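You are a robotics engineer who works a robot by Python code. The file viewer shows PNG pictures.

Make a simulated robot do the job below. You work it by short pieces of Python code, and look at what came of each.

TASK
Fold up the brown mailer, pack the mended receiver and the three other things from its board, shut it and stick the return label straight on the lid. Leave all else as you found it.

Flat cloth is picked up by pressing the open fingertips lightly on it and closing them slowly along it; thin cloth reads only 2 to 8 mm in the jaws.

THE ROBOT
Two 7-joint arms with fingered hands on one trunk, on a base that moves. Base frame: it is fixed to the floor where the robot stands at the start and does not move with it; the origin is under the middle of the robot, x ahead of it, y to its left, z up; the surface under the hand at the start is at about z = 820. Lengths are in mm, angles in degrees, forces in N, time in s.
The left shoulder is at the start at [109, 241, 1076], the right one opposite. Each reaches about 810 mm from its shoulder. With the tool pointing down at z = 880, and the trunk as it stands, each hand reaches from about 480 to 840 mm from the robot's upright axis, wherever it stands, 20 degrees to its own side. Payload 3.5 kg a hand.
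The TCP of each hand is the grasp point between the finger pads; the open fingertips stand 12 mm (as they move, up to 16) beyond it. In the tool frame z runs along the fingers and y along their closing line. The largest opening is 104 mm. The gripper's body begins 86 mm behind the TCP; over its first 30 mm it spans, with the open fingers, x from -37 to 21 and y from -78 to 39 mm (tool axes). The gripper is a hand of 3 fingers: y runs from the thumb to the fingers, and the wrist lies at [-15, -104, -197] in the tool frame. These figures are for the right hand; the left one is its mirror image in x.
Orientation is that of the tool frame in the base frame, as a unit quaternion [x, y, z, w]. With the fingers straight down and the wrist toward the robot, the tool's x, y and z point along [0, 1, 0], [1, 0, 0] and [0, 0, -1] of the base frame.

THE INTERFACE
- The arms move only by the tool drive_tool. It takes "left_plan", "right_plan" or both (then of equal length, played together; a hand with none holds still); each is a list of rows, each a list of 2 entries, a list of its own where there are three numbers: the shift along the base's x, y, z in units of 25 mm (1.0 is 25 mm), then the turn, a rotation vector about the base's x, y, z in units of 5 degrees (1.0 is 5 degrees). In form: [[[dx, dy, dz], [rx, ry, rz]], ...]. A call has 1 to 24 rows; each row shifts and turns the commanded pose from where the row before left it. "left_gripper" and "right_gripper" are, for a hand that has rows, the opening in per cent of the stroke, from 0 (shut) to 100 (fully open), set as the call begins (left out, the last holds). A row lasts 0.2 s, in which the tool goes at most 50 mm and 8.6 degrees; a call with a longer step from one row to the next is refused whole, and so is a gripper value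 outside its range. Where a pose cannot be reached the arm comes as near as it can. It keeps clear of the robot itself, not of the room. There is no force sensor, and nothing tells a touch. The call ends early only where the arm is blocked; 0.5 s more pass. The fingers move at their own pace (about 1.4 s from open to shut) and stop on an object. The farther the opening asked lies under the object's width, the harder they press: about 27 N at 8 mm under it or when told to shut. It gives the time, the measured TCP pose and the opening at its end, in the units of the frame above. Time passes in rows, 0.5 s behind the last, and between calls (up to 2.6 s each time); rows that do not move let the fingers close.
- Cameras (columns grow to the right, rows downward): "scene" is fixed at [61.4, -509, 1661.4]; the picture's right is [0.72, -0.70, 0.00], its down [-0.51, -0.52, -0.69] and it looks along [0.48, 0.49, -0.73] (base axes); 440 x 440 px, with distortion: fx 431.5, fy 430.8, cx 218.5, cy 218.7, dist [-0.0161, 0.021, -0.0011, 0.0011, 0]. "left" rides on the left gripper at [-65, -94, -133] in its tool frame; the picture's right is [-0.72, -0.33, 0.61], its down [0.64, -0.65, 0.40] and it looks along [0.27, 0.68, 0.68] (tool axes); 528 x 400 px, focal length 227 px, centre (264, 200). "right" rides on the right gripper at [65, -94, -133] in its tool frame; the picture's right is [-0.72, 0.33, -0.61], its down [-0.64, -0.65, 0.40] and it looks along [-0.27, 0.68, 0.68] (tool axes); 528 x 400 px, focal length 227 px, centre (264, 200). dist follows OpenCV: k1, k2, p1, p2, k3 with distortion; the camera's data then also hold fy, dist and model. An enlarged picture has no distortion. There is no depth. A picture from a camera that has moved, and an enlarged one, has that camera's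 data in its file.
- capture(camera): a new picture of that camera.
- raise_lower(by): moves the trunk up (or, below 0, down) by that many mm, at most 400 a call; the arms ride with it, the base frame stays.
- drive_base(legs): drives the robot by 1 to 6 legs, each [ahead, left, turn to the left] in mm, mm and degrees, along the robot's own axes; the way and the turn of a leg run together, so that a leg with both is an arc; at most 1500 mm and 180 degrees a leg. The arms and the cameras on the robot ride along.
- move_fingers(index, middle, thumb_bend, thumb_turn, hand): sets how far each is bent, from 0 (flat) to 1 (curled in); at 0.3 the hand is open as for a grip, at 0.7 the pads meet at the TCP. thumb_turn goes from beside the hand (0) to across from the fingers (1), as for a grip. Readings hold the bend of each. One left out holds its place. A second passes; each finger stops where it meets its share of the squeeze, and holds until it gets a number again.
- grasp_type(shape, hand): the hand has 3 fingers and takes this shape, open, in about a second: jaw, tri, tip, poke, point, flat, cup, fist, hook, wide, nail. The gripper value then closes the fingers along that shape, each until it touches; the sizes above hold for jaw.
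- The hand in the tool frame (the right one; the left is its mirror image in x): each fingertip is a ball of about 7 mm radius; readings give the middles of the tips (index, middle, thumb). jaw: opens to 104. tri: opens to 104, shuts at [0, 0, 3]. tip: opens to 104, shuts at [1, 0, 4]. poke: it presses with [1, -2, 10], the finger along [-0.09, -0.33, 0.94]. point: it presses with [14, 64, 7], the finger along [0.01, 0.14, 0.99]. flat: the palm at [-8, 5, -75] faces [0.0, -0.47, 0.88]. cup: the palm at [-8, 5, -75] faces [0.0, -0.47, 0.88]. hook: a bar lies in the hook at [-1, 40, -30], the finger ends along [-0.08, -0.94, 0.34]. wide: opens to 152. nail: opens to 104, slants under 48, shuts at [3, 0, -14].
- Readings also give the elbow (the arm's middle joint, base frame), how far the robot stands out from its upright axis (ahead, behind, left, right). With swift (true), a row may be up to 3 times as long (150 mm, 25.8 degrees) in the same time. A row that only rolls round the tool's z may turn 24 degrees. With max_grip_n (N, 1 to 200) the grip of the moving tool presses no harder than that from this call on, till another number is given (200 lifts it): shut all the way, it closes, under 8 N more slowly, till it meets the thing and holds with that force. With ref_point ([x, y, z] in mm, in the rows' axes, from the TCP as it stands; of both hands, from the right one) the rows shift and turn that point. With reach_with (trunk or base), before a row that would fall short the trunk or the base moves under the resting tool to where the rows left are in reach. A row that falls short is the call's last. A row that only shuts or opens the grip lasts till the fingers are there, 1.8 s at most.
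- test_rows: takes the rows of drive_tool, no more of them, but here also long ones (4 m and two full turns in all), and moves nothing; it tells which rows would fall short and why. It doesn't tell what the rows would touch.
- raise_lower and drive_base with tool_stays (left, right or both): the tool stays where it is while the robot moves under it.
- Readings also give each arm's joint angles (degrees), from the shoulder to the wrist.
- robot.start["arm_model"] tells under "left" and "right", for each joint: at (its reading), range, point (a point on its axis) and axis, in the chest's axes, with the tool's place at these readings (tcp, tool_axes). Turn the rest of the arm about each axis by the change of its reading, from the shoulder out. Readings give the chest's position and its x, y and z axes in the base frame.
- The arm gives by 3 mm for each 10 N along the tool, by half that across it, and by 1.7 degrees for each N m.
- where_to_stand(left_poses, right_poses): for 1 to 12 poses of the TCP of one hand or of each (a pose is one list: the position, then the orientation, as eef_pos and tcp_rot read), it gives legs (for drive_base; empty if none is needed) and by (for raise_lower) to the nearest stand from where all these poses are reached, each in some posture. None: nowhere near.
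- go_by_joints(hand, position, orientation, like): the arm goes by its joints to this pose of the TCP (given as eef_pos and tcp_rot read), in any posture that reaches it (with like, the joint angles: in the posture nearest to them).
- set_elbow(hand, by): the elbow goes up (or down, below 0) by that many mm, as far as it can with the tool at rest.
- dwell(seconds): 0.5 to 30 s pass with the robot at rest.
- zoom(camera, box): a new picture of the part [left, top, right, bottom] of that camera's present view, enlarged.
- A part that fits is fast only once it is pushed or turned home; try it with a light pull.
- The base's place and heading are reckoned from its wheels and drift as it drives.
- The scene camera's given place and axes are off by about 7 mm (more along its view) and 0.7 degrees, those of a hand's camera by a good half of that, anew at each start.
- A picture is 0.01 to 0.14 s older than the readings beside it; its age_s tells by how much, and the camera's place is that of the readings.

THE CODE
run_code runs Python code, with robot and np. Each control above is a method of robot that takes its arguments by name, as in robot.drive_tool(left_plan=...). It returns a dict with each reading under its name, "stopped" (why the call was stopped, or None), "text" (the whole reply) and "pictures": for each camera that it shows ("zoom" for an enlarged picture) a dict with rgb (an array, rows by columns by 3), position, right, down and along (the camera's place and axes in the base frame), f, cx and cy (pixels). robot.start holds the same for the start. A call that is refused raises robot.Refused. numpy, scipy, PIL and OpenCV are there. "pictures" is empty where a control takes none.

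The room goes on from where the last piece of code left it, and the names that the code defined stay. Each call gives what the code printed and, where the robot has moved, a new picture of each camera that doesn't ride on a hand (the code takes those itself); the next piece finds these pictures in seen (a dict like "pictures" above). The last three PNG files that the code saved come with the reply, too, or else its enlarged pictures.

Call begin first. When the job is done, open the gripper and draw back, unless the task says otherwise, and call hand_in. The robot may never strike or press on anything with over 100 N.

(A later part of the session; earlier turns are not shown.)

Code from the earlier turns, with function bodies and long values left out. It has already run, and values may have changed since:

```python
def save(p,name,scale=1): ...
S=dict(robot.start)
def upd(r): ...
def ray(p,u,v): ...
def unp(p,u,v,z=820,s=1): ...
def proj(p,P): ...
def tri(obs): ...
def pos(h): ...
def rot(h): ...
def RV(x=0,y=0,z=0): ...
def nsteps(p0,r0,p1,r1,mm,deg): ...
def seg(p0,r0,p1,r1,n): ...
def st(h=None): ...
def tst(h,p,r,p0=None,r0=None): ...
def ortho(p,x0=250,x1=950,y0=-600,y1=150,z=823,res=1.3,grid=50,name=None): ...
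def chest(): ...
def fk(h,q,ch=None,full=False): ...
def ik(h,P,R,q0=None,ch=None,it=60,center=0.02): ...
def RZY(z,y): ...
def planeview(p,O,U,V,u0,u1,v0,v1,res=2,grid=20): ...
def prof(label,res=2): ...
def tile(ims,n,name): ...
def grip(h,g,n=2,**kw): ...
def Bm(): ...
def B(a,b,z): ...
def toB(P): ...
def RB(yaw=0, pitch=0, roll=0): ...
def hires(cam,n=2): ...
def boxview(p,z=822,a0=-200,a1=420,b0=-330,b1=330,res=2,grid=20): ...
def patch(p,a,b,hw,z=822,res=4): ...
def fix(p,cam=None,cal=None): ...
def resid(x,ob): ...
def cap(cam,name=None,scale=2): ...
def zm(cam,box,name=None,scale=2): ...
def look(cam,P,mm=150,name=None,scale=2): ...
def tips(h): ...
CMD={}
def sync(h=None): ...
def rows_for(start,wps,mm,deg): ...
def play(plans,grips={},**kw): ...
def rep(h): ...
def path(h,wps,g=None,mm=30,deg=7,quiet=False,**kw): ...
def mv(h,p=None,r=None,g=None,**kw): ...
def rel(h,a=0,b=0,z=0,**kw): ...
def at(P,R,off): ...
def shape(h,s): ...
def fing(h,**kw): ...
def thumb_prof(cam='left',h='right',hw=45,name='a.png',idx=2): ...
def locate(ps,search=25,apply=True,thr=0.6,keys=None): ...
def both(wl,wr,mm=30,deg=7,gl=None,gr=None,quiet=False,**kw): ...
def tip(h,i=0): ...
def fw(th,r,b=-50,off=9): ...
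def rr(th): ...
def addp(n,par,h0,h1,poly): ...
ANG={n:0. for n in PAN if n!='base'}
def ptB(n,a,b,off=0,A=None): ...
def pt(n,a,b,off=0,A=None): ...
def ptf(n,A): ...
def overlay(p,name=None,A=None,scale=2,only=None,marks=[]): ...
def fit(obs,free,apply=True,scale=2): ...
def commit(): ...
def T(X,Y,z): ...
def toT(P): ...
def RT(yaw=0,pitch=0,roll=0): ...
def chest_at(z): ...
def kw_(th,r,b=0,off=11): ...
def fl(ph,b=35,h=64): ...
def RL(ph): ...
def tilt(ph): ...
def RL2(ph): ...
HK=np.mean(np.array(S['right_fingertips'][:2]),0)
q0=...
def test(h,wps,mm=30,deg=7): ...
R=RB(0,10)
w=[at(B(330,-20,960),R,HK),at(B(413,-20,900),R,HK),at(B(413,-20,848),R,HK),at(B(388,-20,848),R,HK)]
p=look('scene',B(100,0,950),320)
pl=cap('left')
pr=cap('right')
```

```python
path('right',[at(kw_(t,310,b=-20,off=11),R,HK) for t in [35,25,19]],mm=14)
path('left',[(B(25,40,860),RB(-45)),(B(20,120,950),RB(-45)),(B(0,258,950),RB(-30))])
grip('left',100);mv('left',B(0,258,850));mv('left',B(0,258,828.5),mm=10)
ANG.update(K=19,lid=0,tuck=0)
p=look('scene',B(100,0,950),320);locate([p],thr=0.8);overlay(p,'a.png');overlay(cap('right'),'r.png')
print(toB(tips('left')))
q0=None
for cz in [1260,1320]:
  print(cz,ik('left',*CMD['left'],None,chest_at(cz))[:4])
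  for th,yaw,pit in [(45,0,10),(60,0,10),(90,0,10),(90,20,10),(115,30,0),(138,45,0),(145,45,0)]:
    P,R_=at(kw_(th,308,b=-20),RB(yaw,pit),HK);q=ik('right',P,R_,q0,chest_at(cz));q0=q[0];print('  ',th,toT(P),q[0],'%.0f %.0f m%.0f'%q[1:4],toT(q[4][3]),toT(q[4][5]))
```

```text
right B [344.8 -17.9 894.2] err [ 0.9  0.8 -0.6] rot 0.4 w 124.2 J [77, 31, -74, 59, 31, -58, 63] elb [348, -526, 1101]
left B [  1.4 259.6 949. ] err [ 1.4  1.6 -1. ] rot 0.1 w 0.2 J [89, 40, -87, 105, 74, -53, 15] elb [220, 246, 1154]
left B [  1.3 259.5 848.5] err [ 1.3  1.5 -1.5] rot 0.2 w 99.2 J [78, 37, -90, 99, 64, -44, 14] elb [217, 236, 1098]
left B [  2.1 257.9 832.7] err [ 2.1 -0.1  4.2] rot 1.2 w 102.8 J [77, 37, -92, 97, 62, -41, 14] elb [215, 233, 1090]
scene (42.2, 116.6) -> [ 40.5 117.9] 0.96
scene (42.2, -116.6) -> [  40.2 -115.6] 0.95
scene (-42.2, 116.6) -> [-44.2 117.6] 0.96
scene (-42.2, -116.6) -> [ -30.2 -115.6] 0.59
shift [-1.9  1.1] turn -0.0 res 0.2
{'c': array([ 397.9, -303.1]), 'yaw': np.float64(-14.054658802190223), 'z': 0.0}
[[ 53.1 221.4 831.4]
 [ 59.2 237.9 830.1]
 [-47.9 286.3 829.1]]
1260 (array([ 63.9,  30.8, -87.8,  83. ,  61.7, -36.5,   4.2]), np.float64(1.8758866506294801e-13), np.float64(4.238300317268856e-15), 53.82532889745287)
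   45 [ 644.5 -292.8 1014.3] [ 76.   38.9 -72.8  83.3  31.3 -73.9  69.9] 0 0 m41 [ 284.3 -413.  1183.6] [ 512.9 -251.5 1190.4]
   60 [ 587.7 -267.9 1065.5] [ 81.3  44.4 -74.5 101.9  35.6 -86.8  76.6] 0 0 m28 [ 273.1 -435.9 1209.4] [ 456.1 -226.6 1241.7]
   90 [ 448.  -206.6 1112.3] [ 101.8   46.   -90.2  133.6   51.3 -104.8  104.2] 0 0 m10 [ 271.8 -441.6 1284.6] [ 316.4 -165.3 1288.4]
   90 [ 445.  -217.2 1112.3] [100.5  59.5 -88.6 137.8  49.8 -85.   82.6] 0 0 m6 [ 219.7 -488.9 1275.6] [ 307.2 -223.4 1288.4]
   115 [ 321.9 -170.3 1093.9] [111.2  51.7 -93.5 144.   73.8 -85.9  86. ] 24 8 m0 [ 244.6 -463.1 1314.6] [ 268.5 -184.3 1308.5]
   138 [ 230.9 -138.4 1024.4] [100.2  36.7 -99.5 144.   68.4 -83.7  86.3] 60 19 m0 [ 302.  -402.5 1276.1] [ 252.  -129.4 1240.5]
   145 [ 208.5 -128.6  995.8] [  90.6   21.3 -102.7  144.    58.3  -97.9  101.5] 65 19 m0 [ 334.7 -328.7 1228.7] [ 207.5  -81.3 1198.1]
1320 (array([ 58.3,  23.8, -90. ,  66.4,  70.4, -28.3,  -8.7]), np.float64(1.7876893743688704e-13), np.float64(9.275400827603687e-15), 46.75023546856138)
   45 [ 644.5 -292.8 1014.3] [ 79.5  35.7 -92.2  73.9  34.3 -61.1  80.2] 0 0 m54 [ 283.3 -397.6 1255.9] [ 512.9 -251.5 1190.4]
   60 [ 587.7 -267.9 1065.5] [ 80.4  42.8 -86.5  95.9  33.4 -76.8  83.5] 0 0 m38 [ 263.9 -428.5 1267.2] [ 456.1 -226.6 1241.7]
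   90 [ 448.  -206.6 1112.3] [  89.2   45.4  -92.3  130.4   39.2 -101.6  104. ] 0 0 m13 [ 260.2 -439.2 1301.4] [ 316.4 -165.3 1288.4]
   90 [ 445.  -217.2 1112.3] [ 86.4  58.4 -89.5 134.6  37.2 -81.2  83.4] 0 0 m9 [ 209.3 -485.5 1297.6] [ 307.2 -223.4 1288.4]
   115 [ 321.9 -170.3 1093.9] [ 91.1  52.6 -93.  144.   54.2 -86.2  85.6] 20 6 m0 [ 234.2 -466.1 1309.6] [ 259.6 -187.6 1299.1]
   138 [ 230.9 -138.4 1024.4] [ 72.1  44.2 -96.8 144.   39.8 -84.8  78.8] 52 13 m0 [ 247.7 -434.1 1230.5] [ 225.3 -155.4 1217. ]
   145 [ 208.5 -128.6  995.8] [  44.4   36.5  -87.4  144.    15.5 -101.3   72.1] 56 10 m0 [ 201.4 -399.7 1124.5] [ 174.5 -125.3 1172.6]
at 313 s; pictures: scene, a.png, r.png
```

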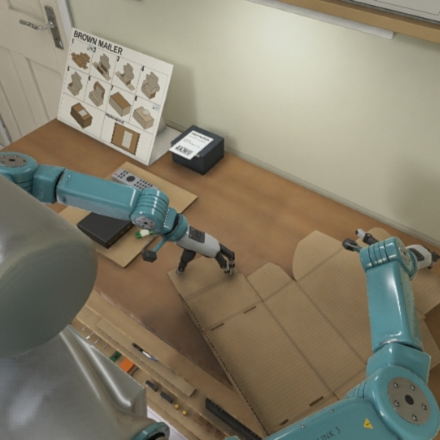

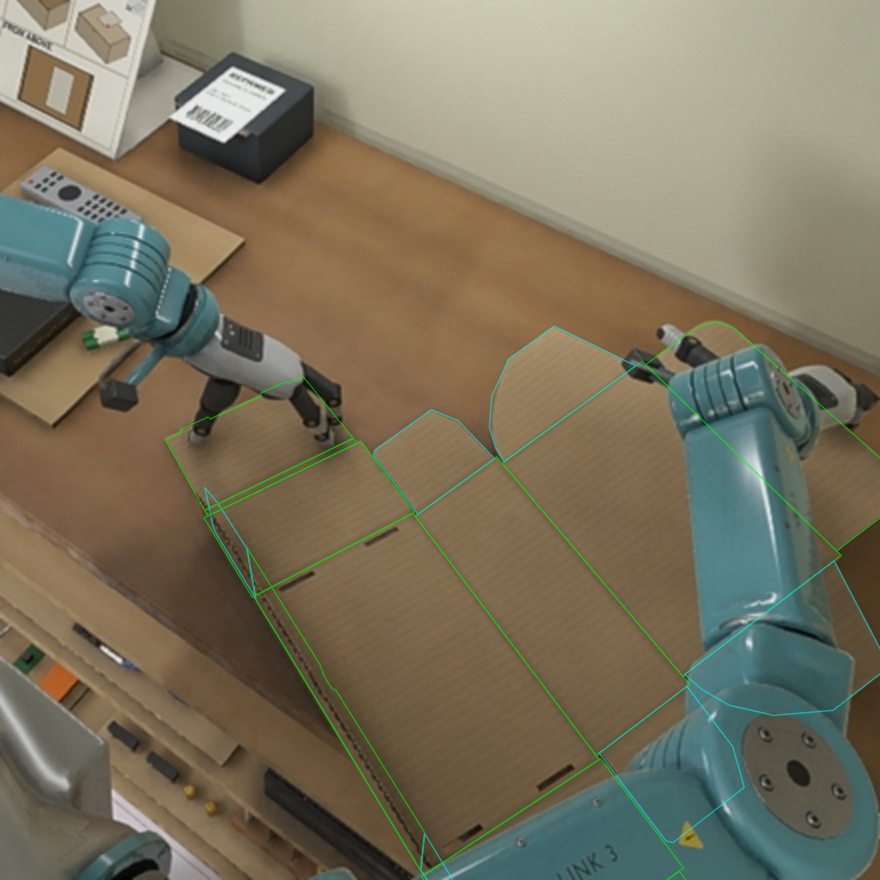

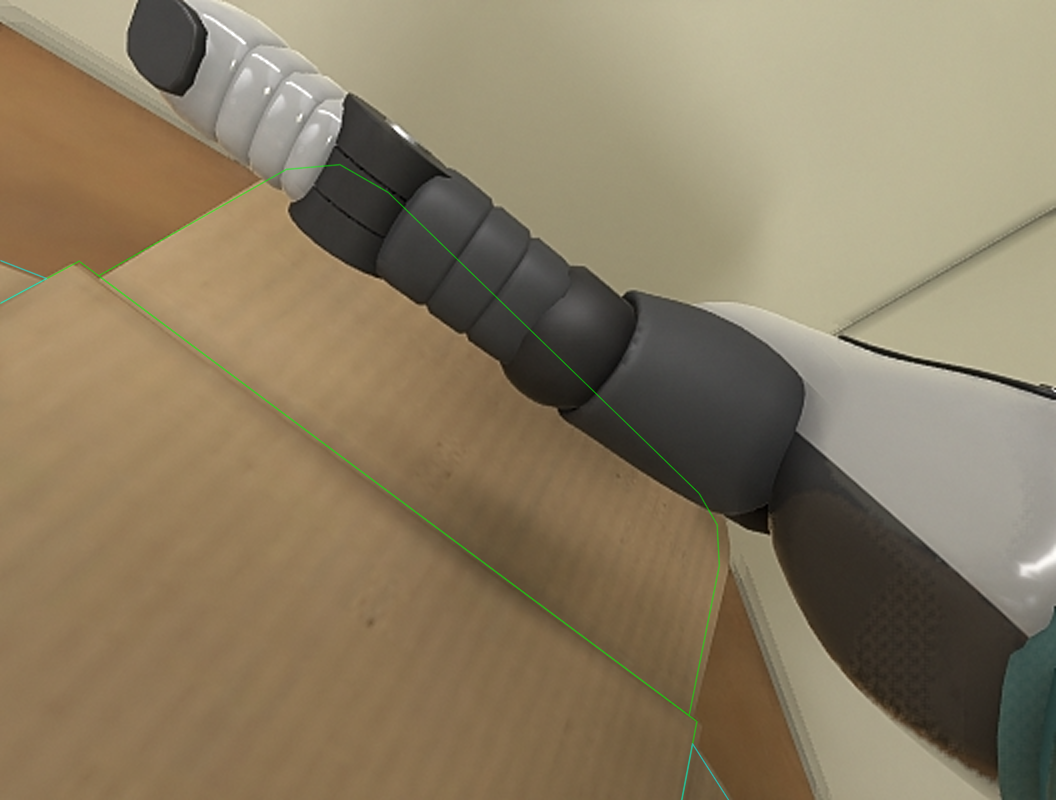

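```python
path('right',[at(kw_(t,310,b=-20,off=11),R,HK) for t in range(25,76,5)],mm=14)
rep('left')
ANG.update(K=69,lid=7,tuck=2)
p=look('scene',B(60,0,950),320);overlay(p,'a.png');overlay(cap('left'),'l.png');overlay(cap('right'),'r.png');
```

```text
right B [ 139.1  -18.2 1099.3] err [ 0.9  0.5 -1.6] rot 0.5 w 124.3 J [93, 45, -67, 120, 47, -108, 81] elb [333, -593, 1183]
left B [  4.2 256.5 832.6] err [ 2.4 -0.4  4.1] rot 1.1 w 94.6 J [77, 37, -92, 97, 62, -41, 14] elb [216, 233, 1092]
at 320 s; pictures: scene, a.png, l.png, r.png
```

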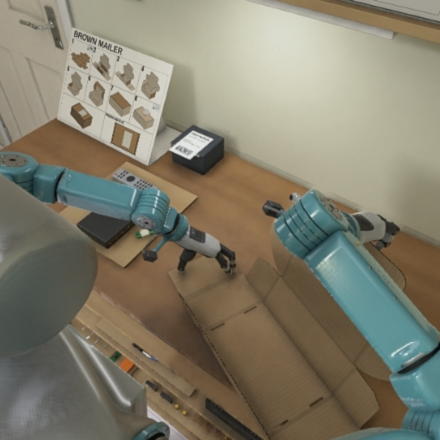

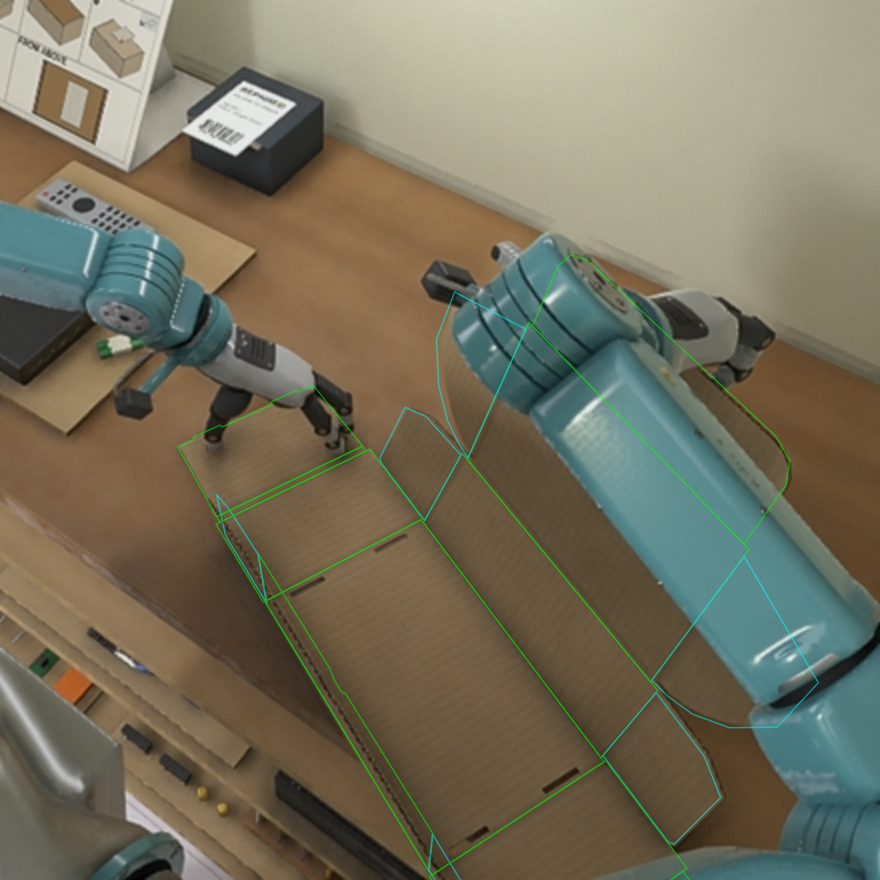

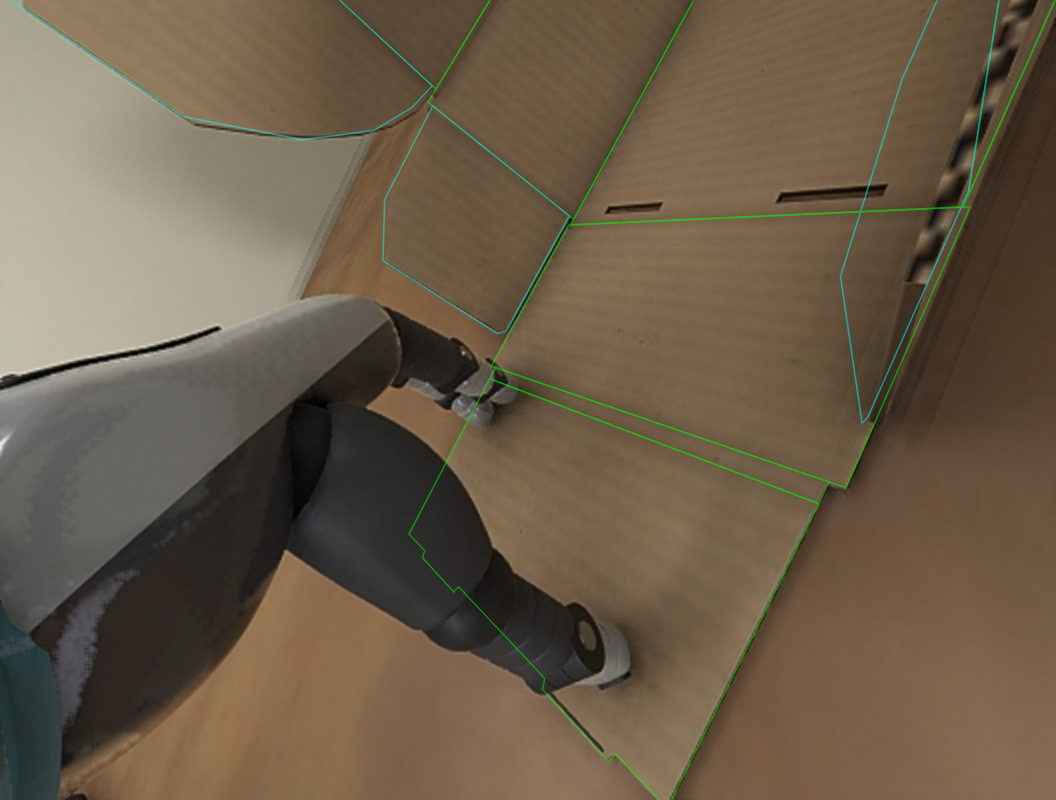

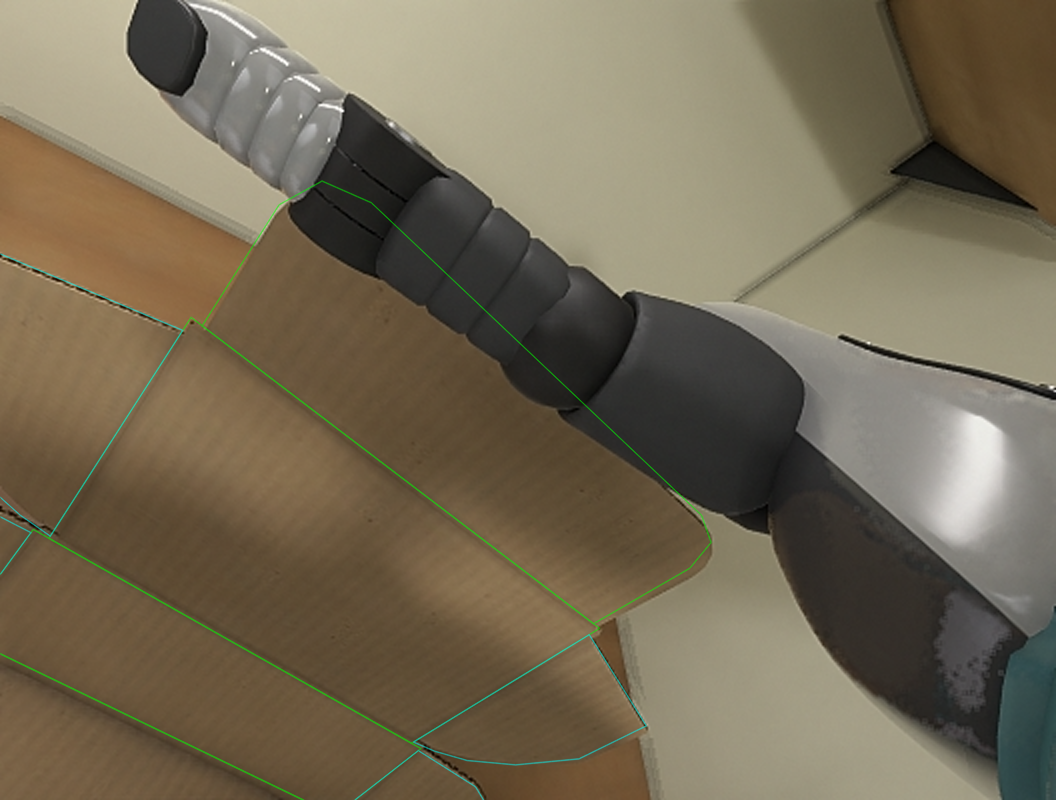

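```python
before={h:(pos(h),rot(h)) for h in CMD}
r=upd(robot.drive_base(legs=[[-130,0,0]],tool_stays='both'));print(r['stopped'],S['robot x, y, heading'],S['chest position'])
for h in CMD: print(h,pos(h)-before[h][0]);rep(h)
overlay(cap('left'),'l.png');overlay(cap('right'),'r.png');overlay(look('scene',B(60,0,950),320),'a.png');
```

```text
None [-162.4, -232.0, 8.8] [-110.7, -220.5, 1191.2]
left [0.5 1.3 1.4]
left B [  4.4 257.9 834. ] err [2.6 1.  5.5] rot 1.3 w 96.1 J [78, 17, -82, 51, 91, -44, -28] elb [136, 122, 1088]
right [-1.4 -0.5  2. ]
right B [ 137.8  -19.  1101.3] err [-0.3 -0.3  0.4] rot 0.5 w 124.2 J [96, 32, -70, 84, 41, -91, 66] elb [234, -551, 1188]
at 327 s; pictures: scene, l.png, r.png, a.png
```

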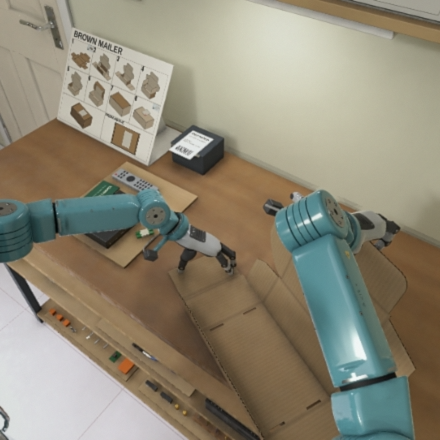

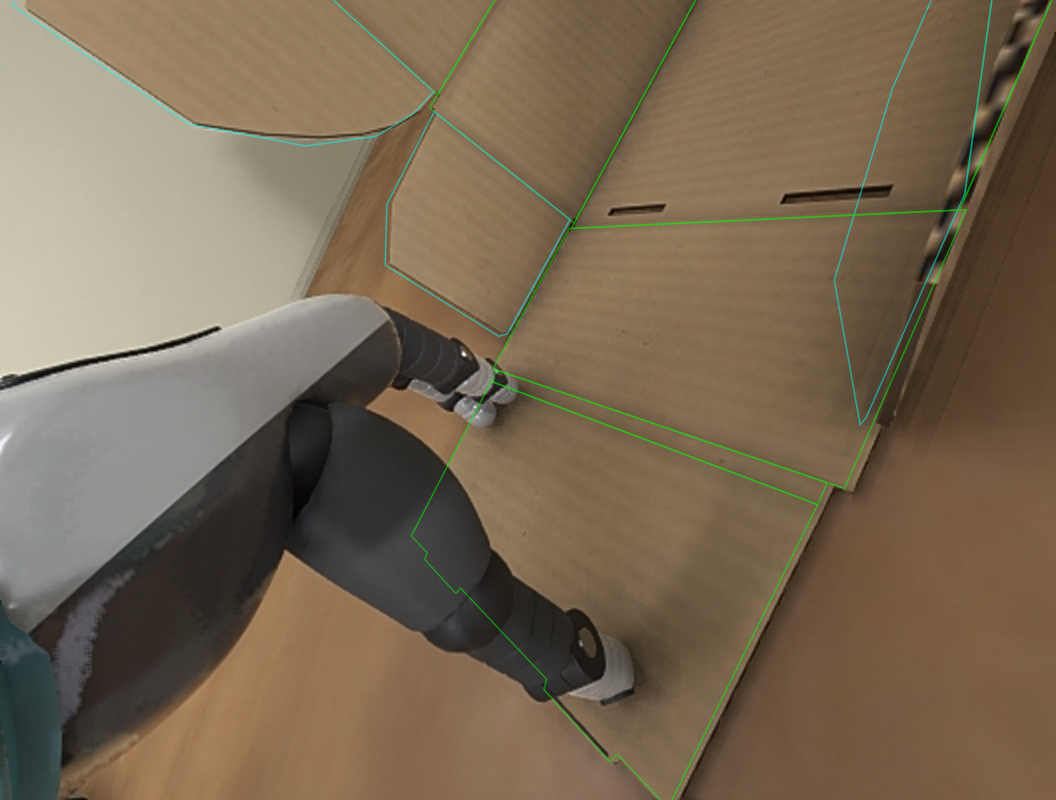

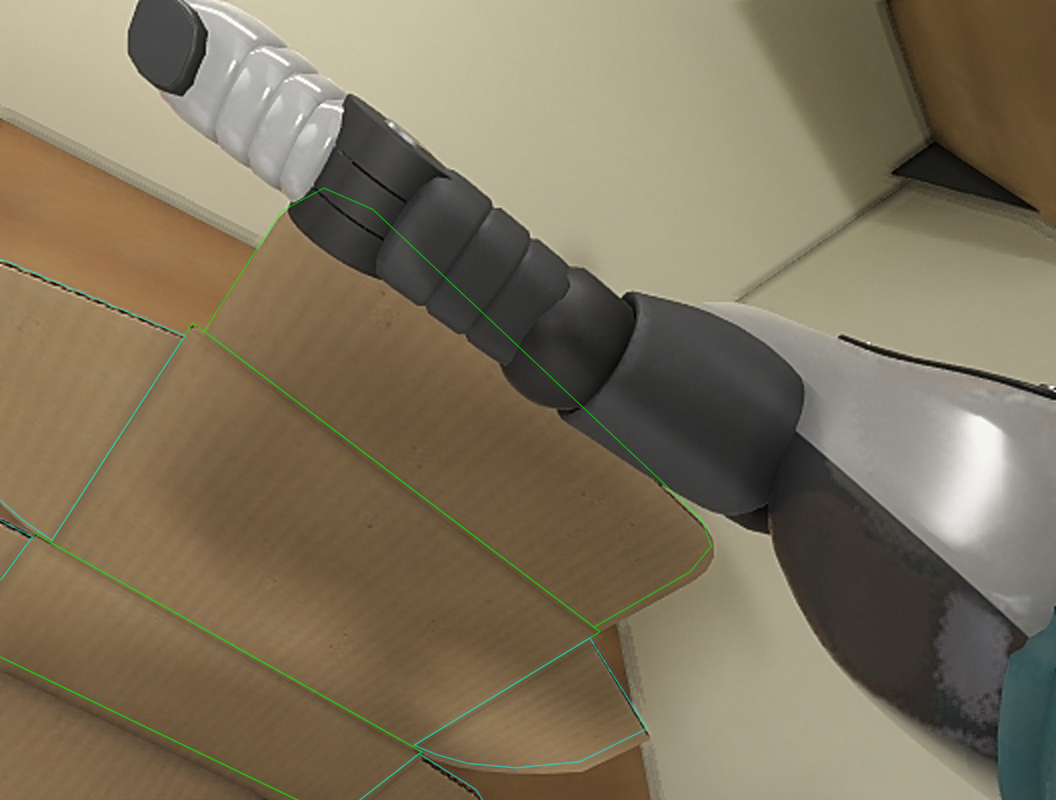

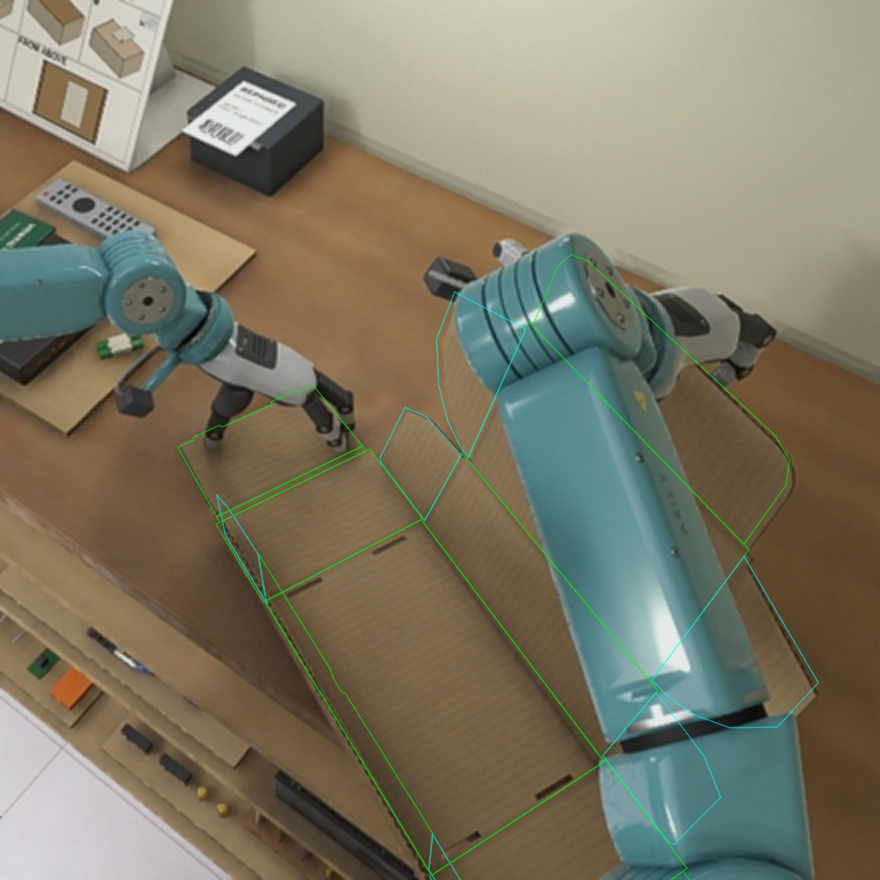

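```python
sync();rel('left',z=-4.5)
def kpose(t,r=309): return at(kw_(t,r,b=-20,off=11),RB(np.interp(t,[75,140],[0,30]),np.interp(t,[75,140],[10,3])),HK)
w=[kpose(t) for t in range(80,146,5)]
test('right',w)
path('right',[kpose(t) for t in range(80,116,5)],mm=14);rep('left')
ANG.update(K=109,lid=7,tuck=2,F=80)
overlay(cap('left'),'l.png');overlay(cap('right'),'r.png');overlay(look('scene',B(0,0,950),320),'a.png');
```

```text
left B [  5.4 256.9 830.9] err [ 1.1 -1.   1.4] rot 0.2 w 97.0 J [77, 17, -82, 50, 91, -43, -28] elb [139, 125, 1089]
right hand would fall short: row 12, 13, 14 (row 12: joint 4 at its end (1 is at the shoulder); short by 28.0 mm and 2.0 degrees; the last pose is in reach with the trunk moved by 100.0 mm; with reach_with the robot looks for a place from which the rows are in reach)
right B [ -72.2  -29.5 1090.5] err [ 1.2 -0.2 -0.9] rot 0.4 w 124.1 J [98, 44, -70, 131, 60, -103, 83] elb [210, -606, 1199]
left B [  4.9 258.1 833.1] err [0.6 0.2 3.6] rot 0.2 w 95.1 J [78, 17, -82, 51, 90, -44, -28] elb [139, 124, 1084]
at 335 s; pictures: scene, l.png, r.png, a.png
```

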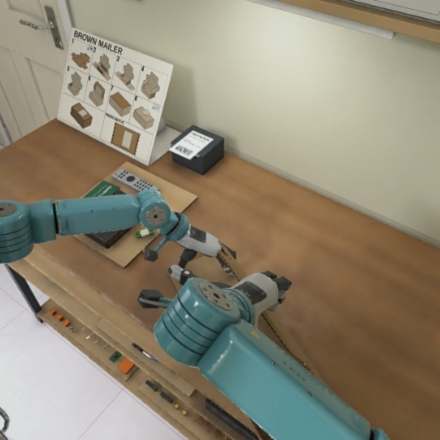

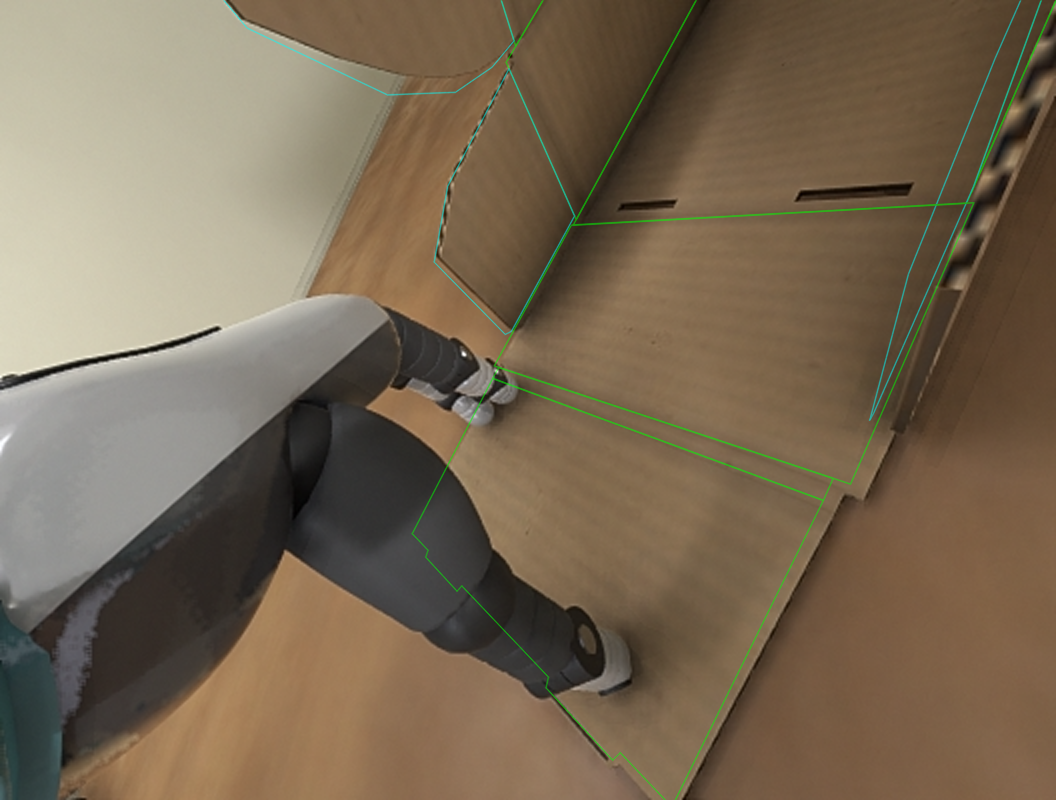

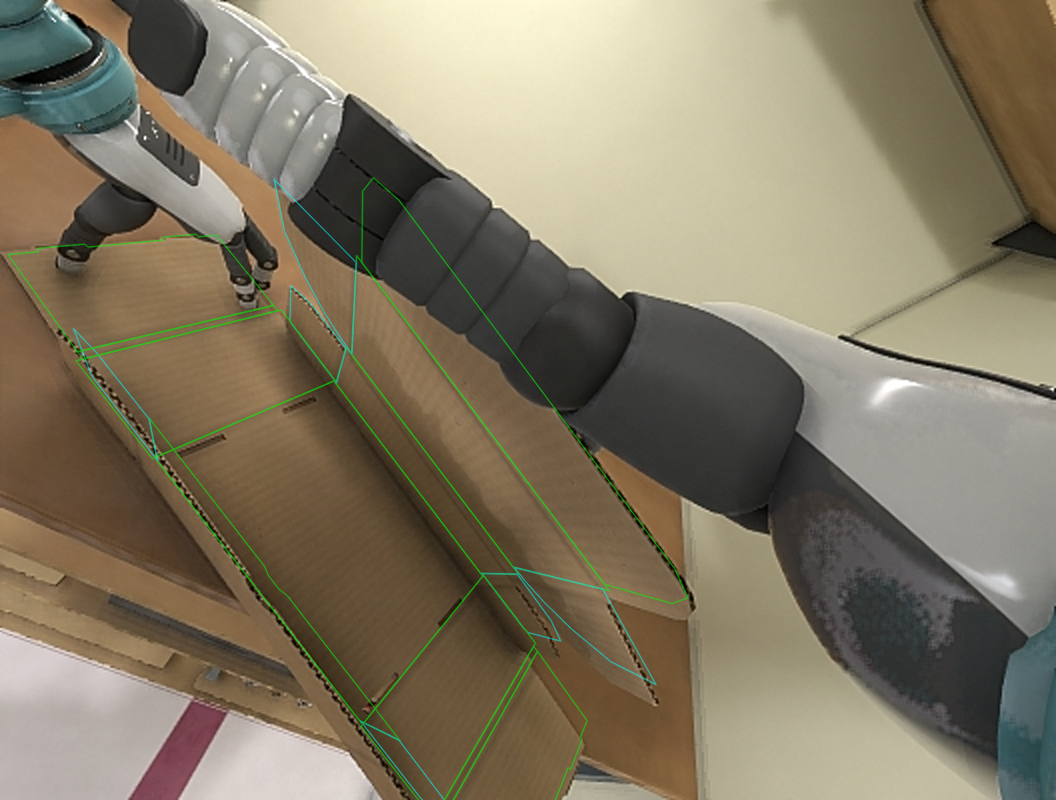

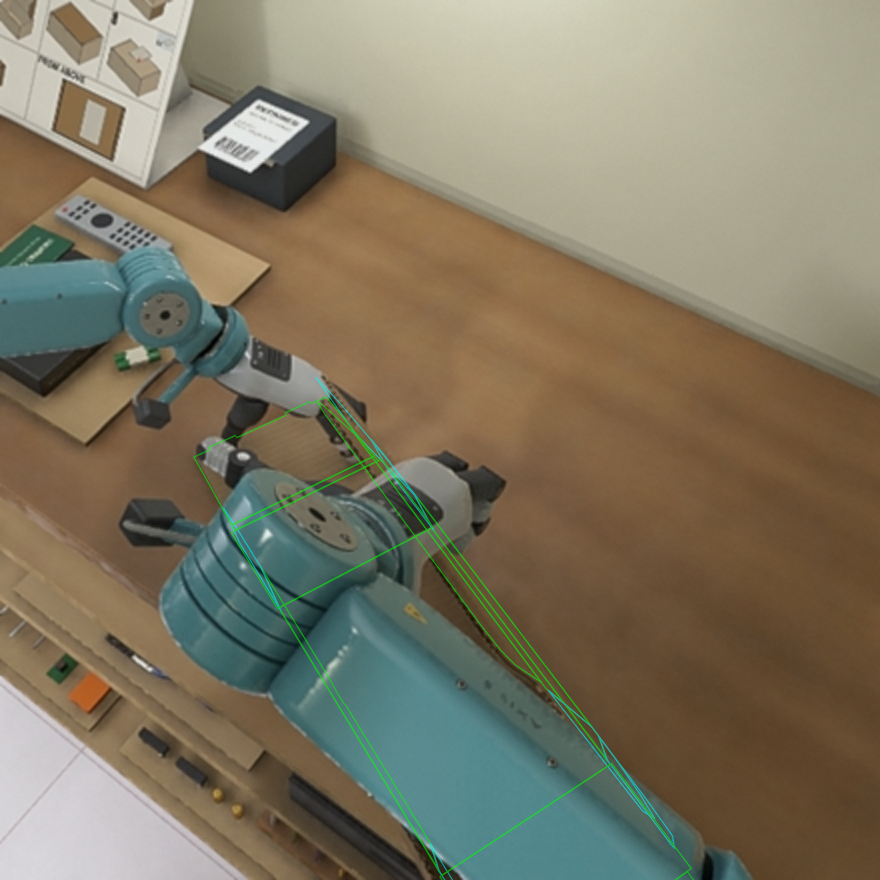

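```python
pl=cap('left');pr=cap('right');locate([pl,pr],thr=0.75)
for t in [135,148]:
  for yaw,pit in [(30,0),(50,0),(70,0),(90,0),(50,-12),(70,-12)]:
    P,R_=at(kw_(t,309,b=-20),RB(yaw,pit),HK);q=ik('right',P,R_);print(t,yaw,pit,q[0],'%.0f %.0f m%.0f'%q[1:4],q[4][3])
```

```text
left (42.2, 116.6) -> [ 36.2 113.3] 0.93
left (42.2, -116.6) -> [ 67.2 -91.6] 0.00
left (-42.2, 116.6) -> [-48.5 115.3] 0.87
left (-42.2, -116.6) -> [-17.2 -91.6] 0.00
right (42.2, 116.6) -> [ 34.5 114.6] 0.90
right (42.2, -116.6) -> [  27.5 -120.6] 0.95
right (-42.2, 116.6) -> [-50.2 116.6] 0.94
right (-42.2, -116.6) -> [ -17.2 -125.6] 0.60
shift [-10.8  -1.8] turn -1.8 res 1.2
{'c': array([ 387. , -302.2]), 'yaw': np.float64(-15.89362816156048), 'z': 0.0}
135 30 0 [111.2  41.6 -89.  144.   68.9 -92.9  96.8] 6 2 m0 [ 208.3 -595.  1242.3]
135 50 0 [ 99.9  53.5 -78.1 144.   69.5 -81.9  66.3] 6 2 m0 [ 179.6 -647.  1198.6]
135 70 0 [ 90.2  61.1 -69.2 141.   77.2 -71.2  36.2] 0 0 m3 [ 151.1 -677.3 1173.1]
135 90 0 [ 87.6  62.2 -67.2 131.7  92.8 -66.3   4.2] 0 0 m12 [ 146.1 -681.4 1167.1]
135 50 -12 [103.5  48.8 -78.3 136.8  81.6 -86.8  63.1] 0 0 m7 [ 193.2 -627.5 1212.6]
135 70 -12 [ 98.4  52.7 -73.7 132.9  87.  -81.6  35.8] 0 0 m11 [ 182.2 -644.  1195.3]
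148 30 0 [108.   29.3 -97.6 144.   64.4 -95.5 109.7] 21 6 m0 [ 234.6 -534.1 1230.3]
148 50 0 [ 98.8  45.5 -89.  144.   63.3 -81.4  74.7] 25 7 m0 [ 204.7 -611.9 1189.6]
148 70 0 [ 89.8  58.2 -81.4 144.   68.4 -67.   42.9] 14 4 m0 [ 162.4 -665.6 1164.1]
148 90 0 [ 81.3  63.1 -73.1 141.8  78.5 -60.9  13.9] 0 0 m2 [ 139.8 -684.5 1147.8]
148 50 -12 [ 98.9  44.4 -85.2 144.   71.9 -86.2  74.7] 4 1 m0 [ 207.5 -607.1 1191.8]
148 70 -12 [ 91.8  51.  -78.4 142.9  74.9 -79.9  46.9] 0 0 m1 [ 187.3 -636.8 1168.8]
at 337 s; pictures: none, as the robot has not moved
```

```python
rel('left',z=-2,quiet=True)
def kpose2(t): return at(kw_(t,np.interp(t,[115,130],[307,299]),b=0,off=11),RB(np.interp(t,[115,135,146],[20,60,78]),np.interp(t,[115,135,146],[5,-6,-12])),HK)
w=[kpose2(t) for t in [117,121,125,130,135,139,143]]
if test('right',w): path('right',w,mm=12,deg=5)
rep('left')
ANG.update(K=135,lid=9,tuck=2,F=80)
pl=cap('left');pr=cap('right');locate([pl,pr],thr=0.75)
overlay(pl,'l.png');overlay(pr,'r.png');overlay(look('scene',B(0,0,950),320),'a.png');
```

```text
every row is in reach
right B [-165.2  -34.  1005.2] err [-0.2  0.5 -0.1] rot 0.5 w 123.9 J [88, 49, -72, 136, 76, -81, 38] elb [192, -630, 1155]
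left B [  7.8 260.  833. ] err [ 0.9 -0.   5.5] rot 0.2 w 93.6 J [77, 16, -82, 50, 91, -44, -28] elb [139, 120, 1089]
left (42.2, 116.6) -> [ 43.2 116.9] 0.94
left (42.2, -116.6) -> [ 67.2 -91.6] 0.00
left (-42.2, 116.6) -> [-41.5 115.9] 0.88
left (-42.2, -116.6) -> [-17.2 -91.6] 0.00
right (42.2, 116.6) -> [67.2 91.9] 0.50
right (42.2, -116.6) -> [ 41.5 -91.6] 0.30
right (-42.2, 116.6) -> [-50.2 109.6] 0.26
right (-42.2, -116.6) -> [ -21.2 -104.9] 0.24
shift [ 2.2 -0.2] turn 0.7 res 0.2
{'c': array([ 389.1, -303. ]), 'yaw': np.float64(-15.21747017965235), 'z': 0.0}
at 345 s; pictures: scene, l.png, r.png, a.png
```

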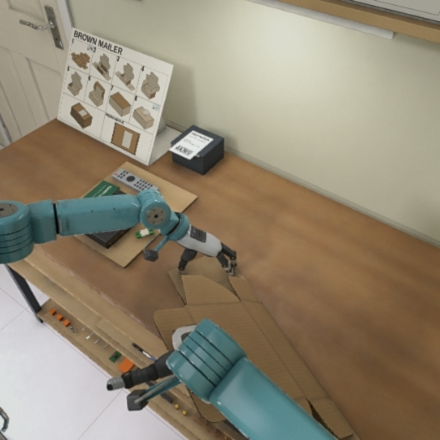

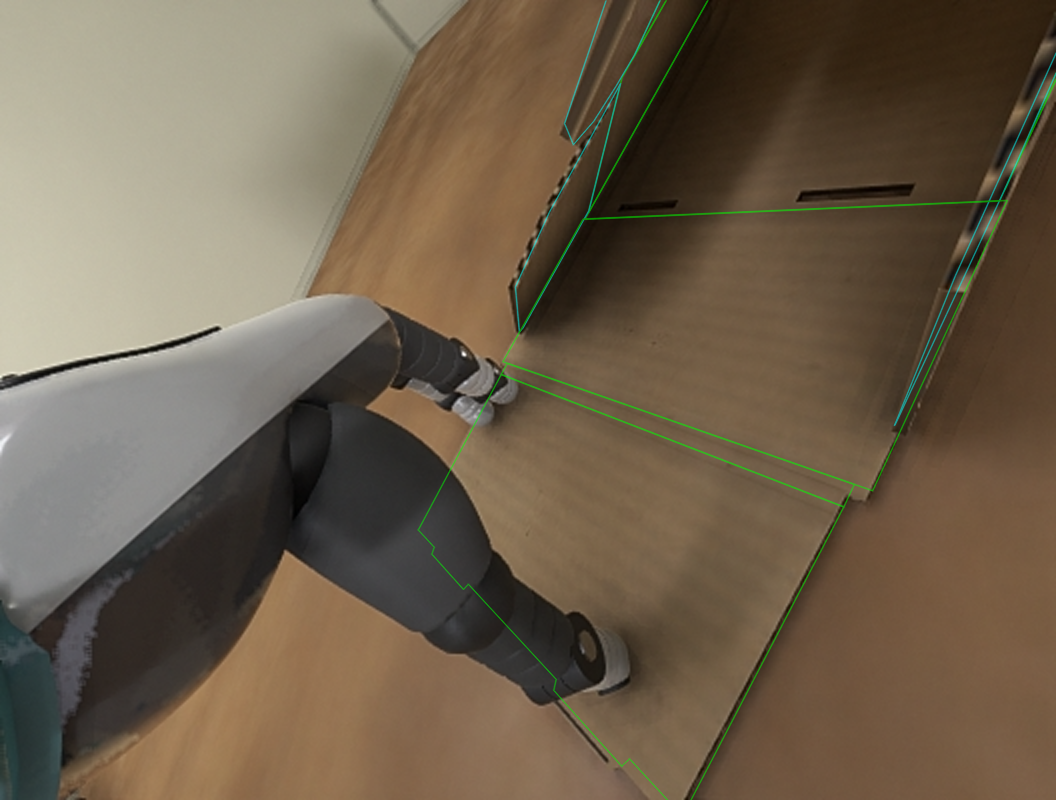

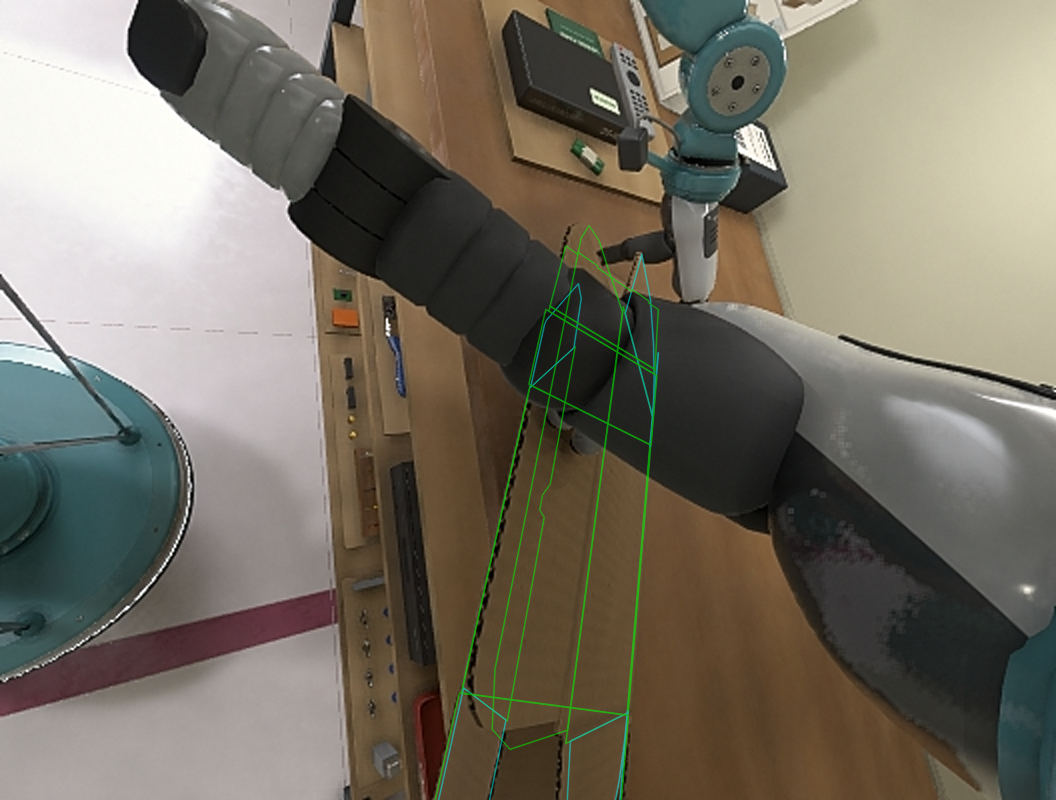

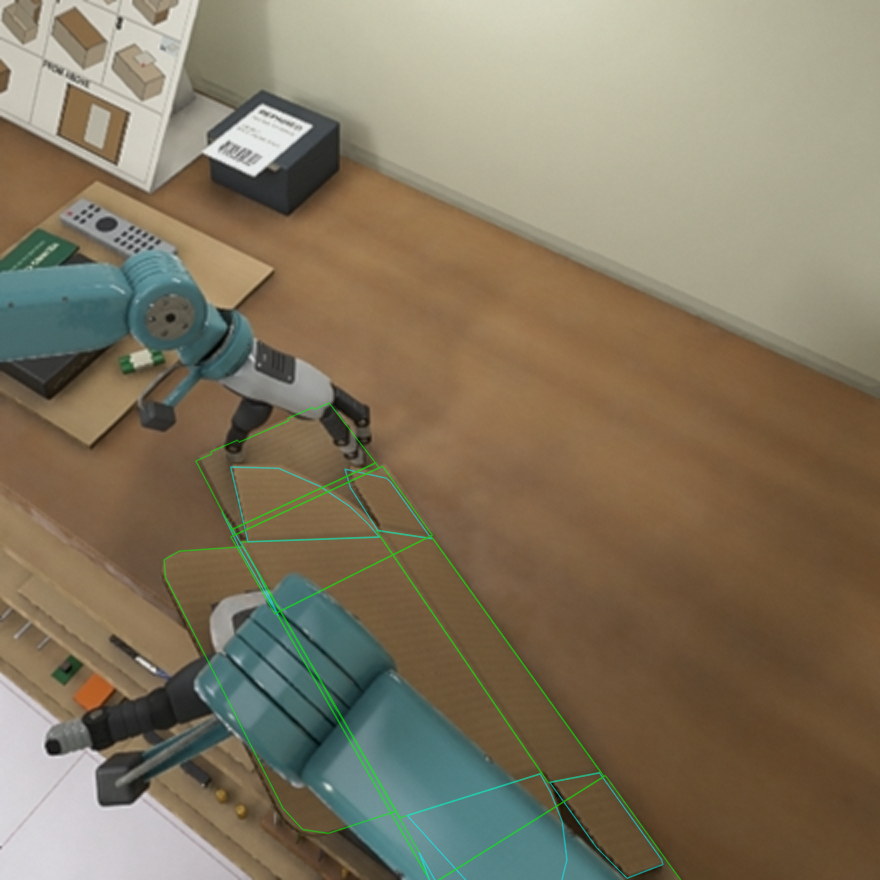

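```python
w=[kpose2(t) for t in [135,125,117]]+[kpose(t,306) for t in [108,100,92,85,78]]
path('right',w,mm=15,deg=6)
rel('right',z=70)
ANG.update(K=87,lid=3,tuck=0,F=80)
pl=cap('left');pr=cap('right');p=look('scene',B(0,0,950),320);locate([pl,pr,p],thr=0.8)
overlay(pl,'l.png');overlay(pr,'r.png');overlay(p,'a.png');
```

```text
right B [ 122.6  -19.3 1099.4] err [ 1.1  0.2 -2.1] rot 0.4 w 123.8 J [100, 36, -76, 91, 46, -93, 72] elb [228, -568, 1204]
right B [ 121.3  -18.3 1170.5] err [-0.2  1.2 -1. ] rot 0.4 w 123.8 J [107, 33, -73, 86, 50, -97, 66] elb [229, -554, 1236]
left (42.2, 116.6) -> [ 42.5 116.6] 0.94
left (42.2, -116.6) -> [ 67.2 -91.6] 0.00
left (-42.2, 116.6) -> [-41.9 116.9] 0.87
left (-42.2, -116.6) -> [-17.2 -91.6] 0.00
right (42.2, 116.6) -> [ 20.2 135.6] 0.25
right (42.2, -116.6) -> [  17.9 -120.3] 0.29
right (-42.2, 116.6) -> [-17.2 141.6] 0.00
right (-42.2, -116.6) -> [-17.2 -91.6] 0.00
scene (42.2, 116.6) -> [ 44.9 117.9] 0.94
scene (42.2, -116.6) -> [  42.2 -115.6] 0.97
scene (-42.2, 116.6) -> [-39.9 118.6] 0.94
scene (-42.2, -116.6) -> [ -18.2 -114.6] 0.27
shift [0.7 1. ] turn -0.3 res 1.3
{'c': array([ 390.1, -302.2]), 'yaw': np.float64(-15.552044663666614), 'z': 0.0}
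at 355 s; pictures: scene, l.png, r.png, a.png
```

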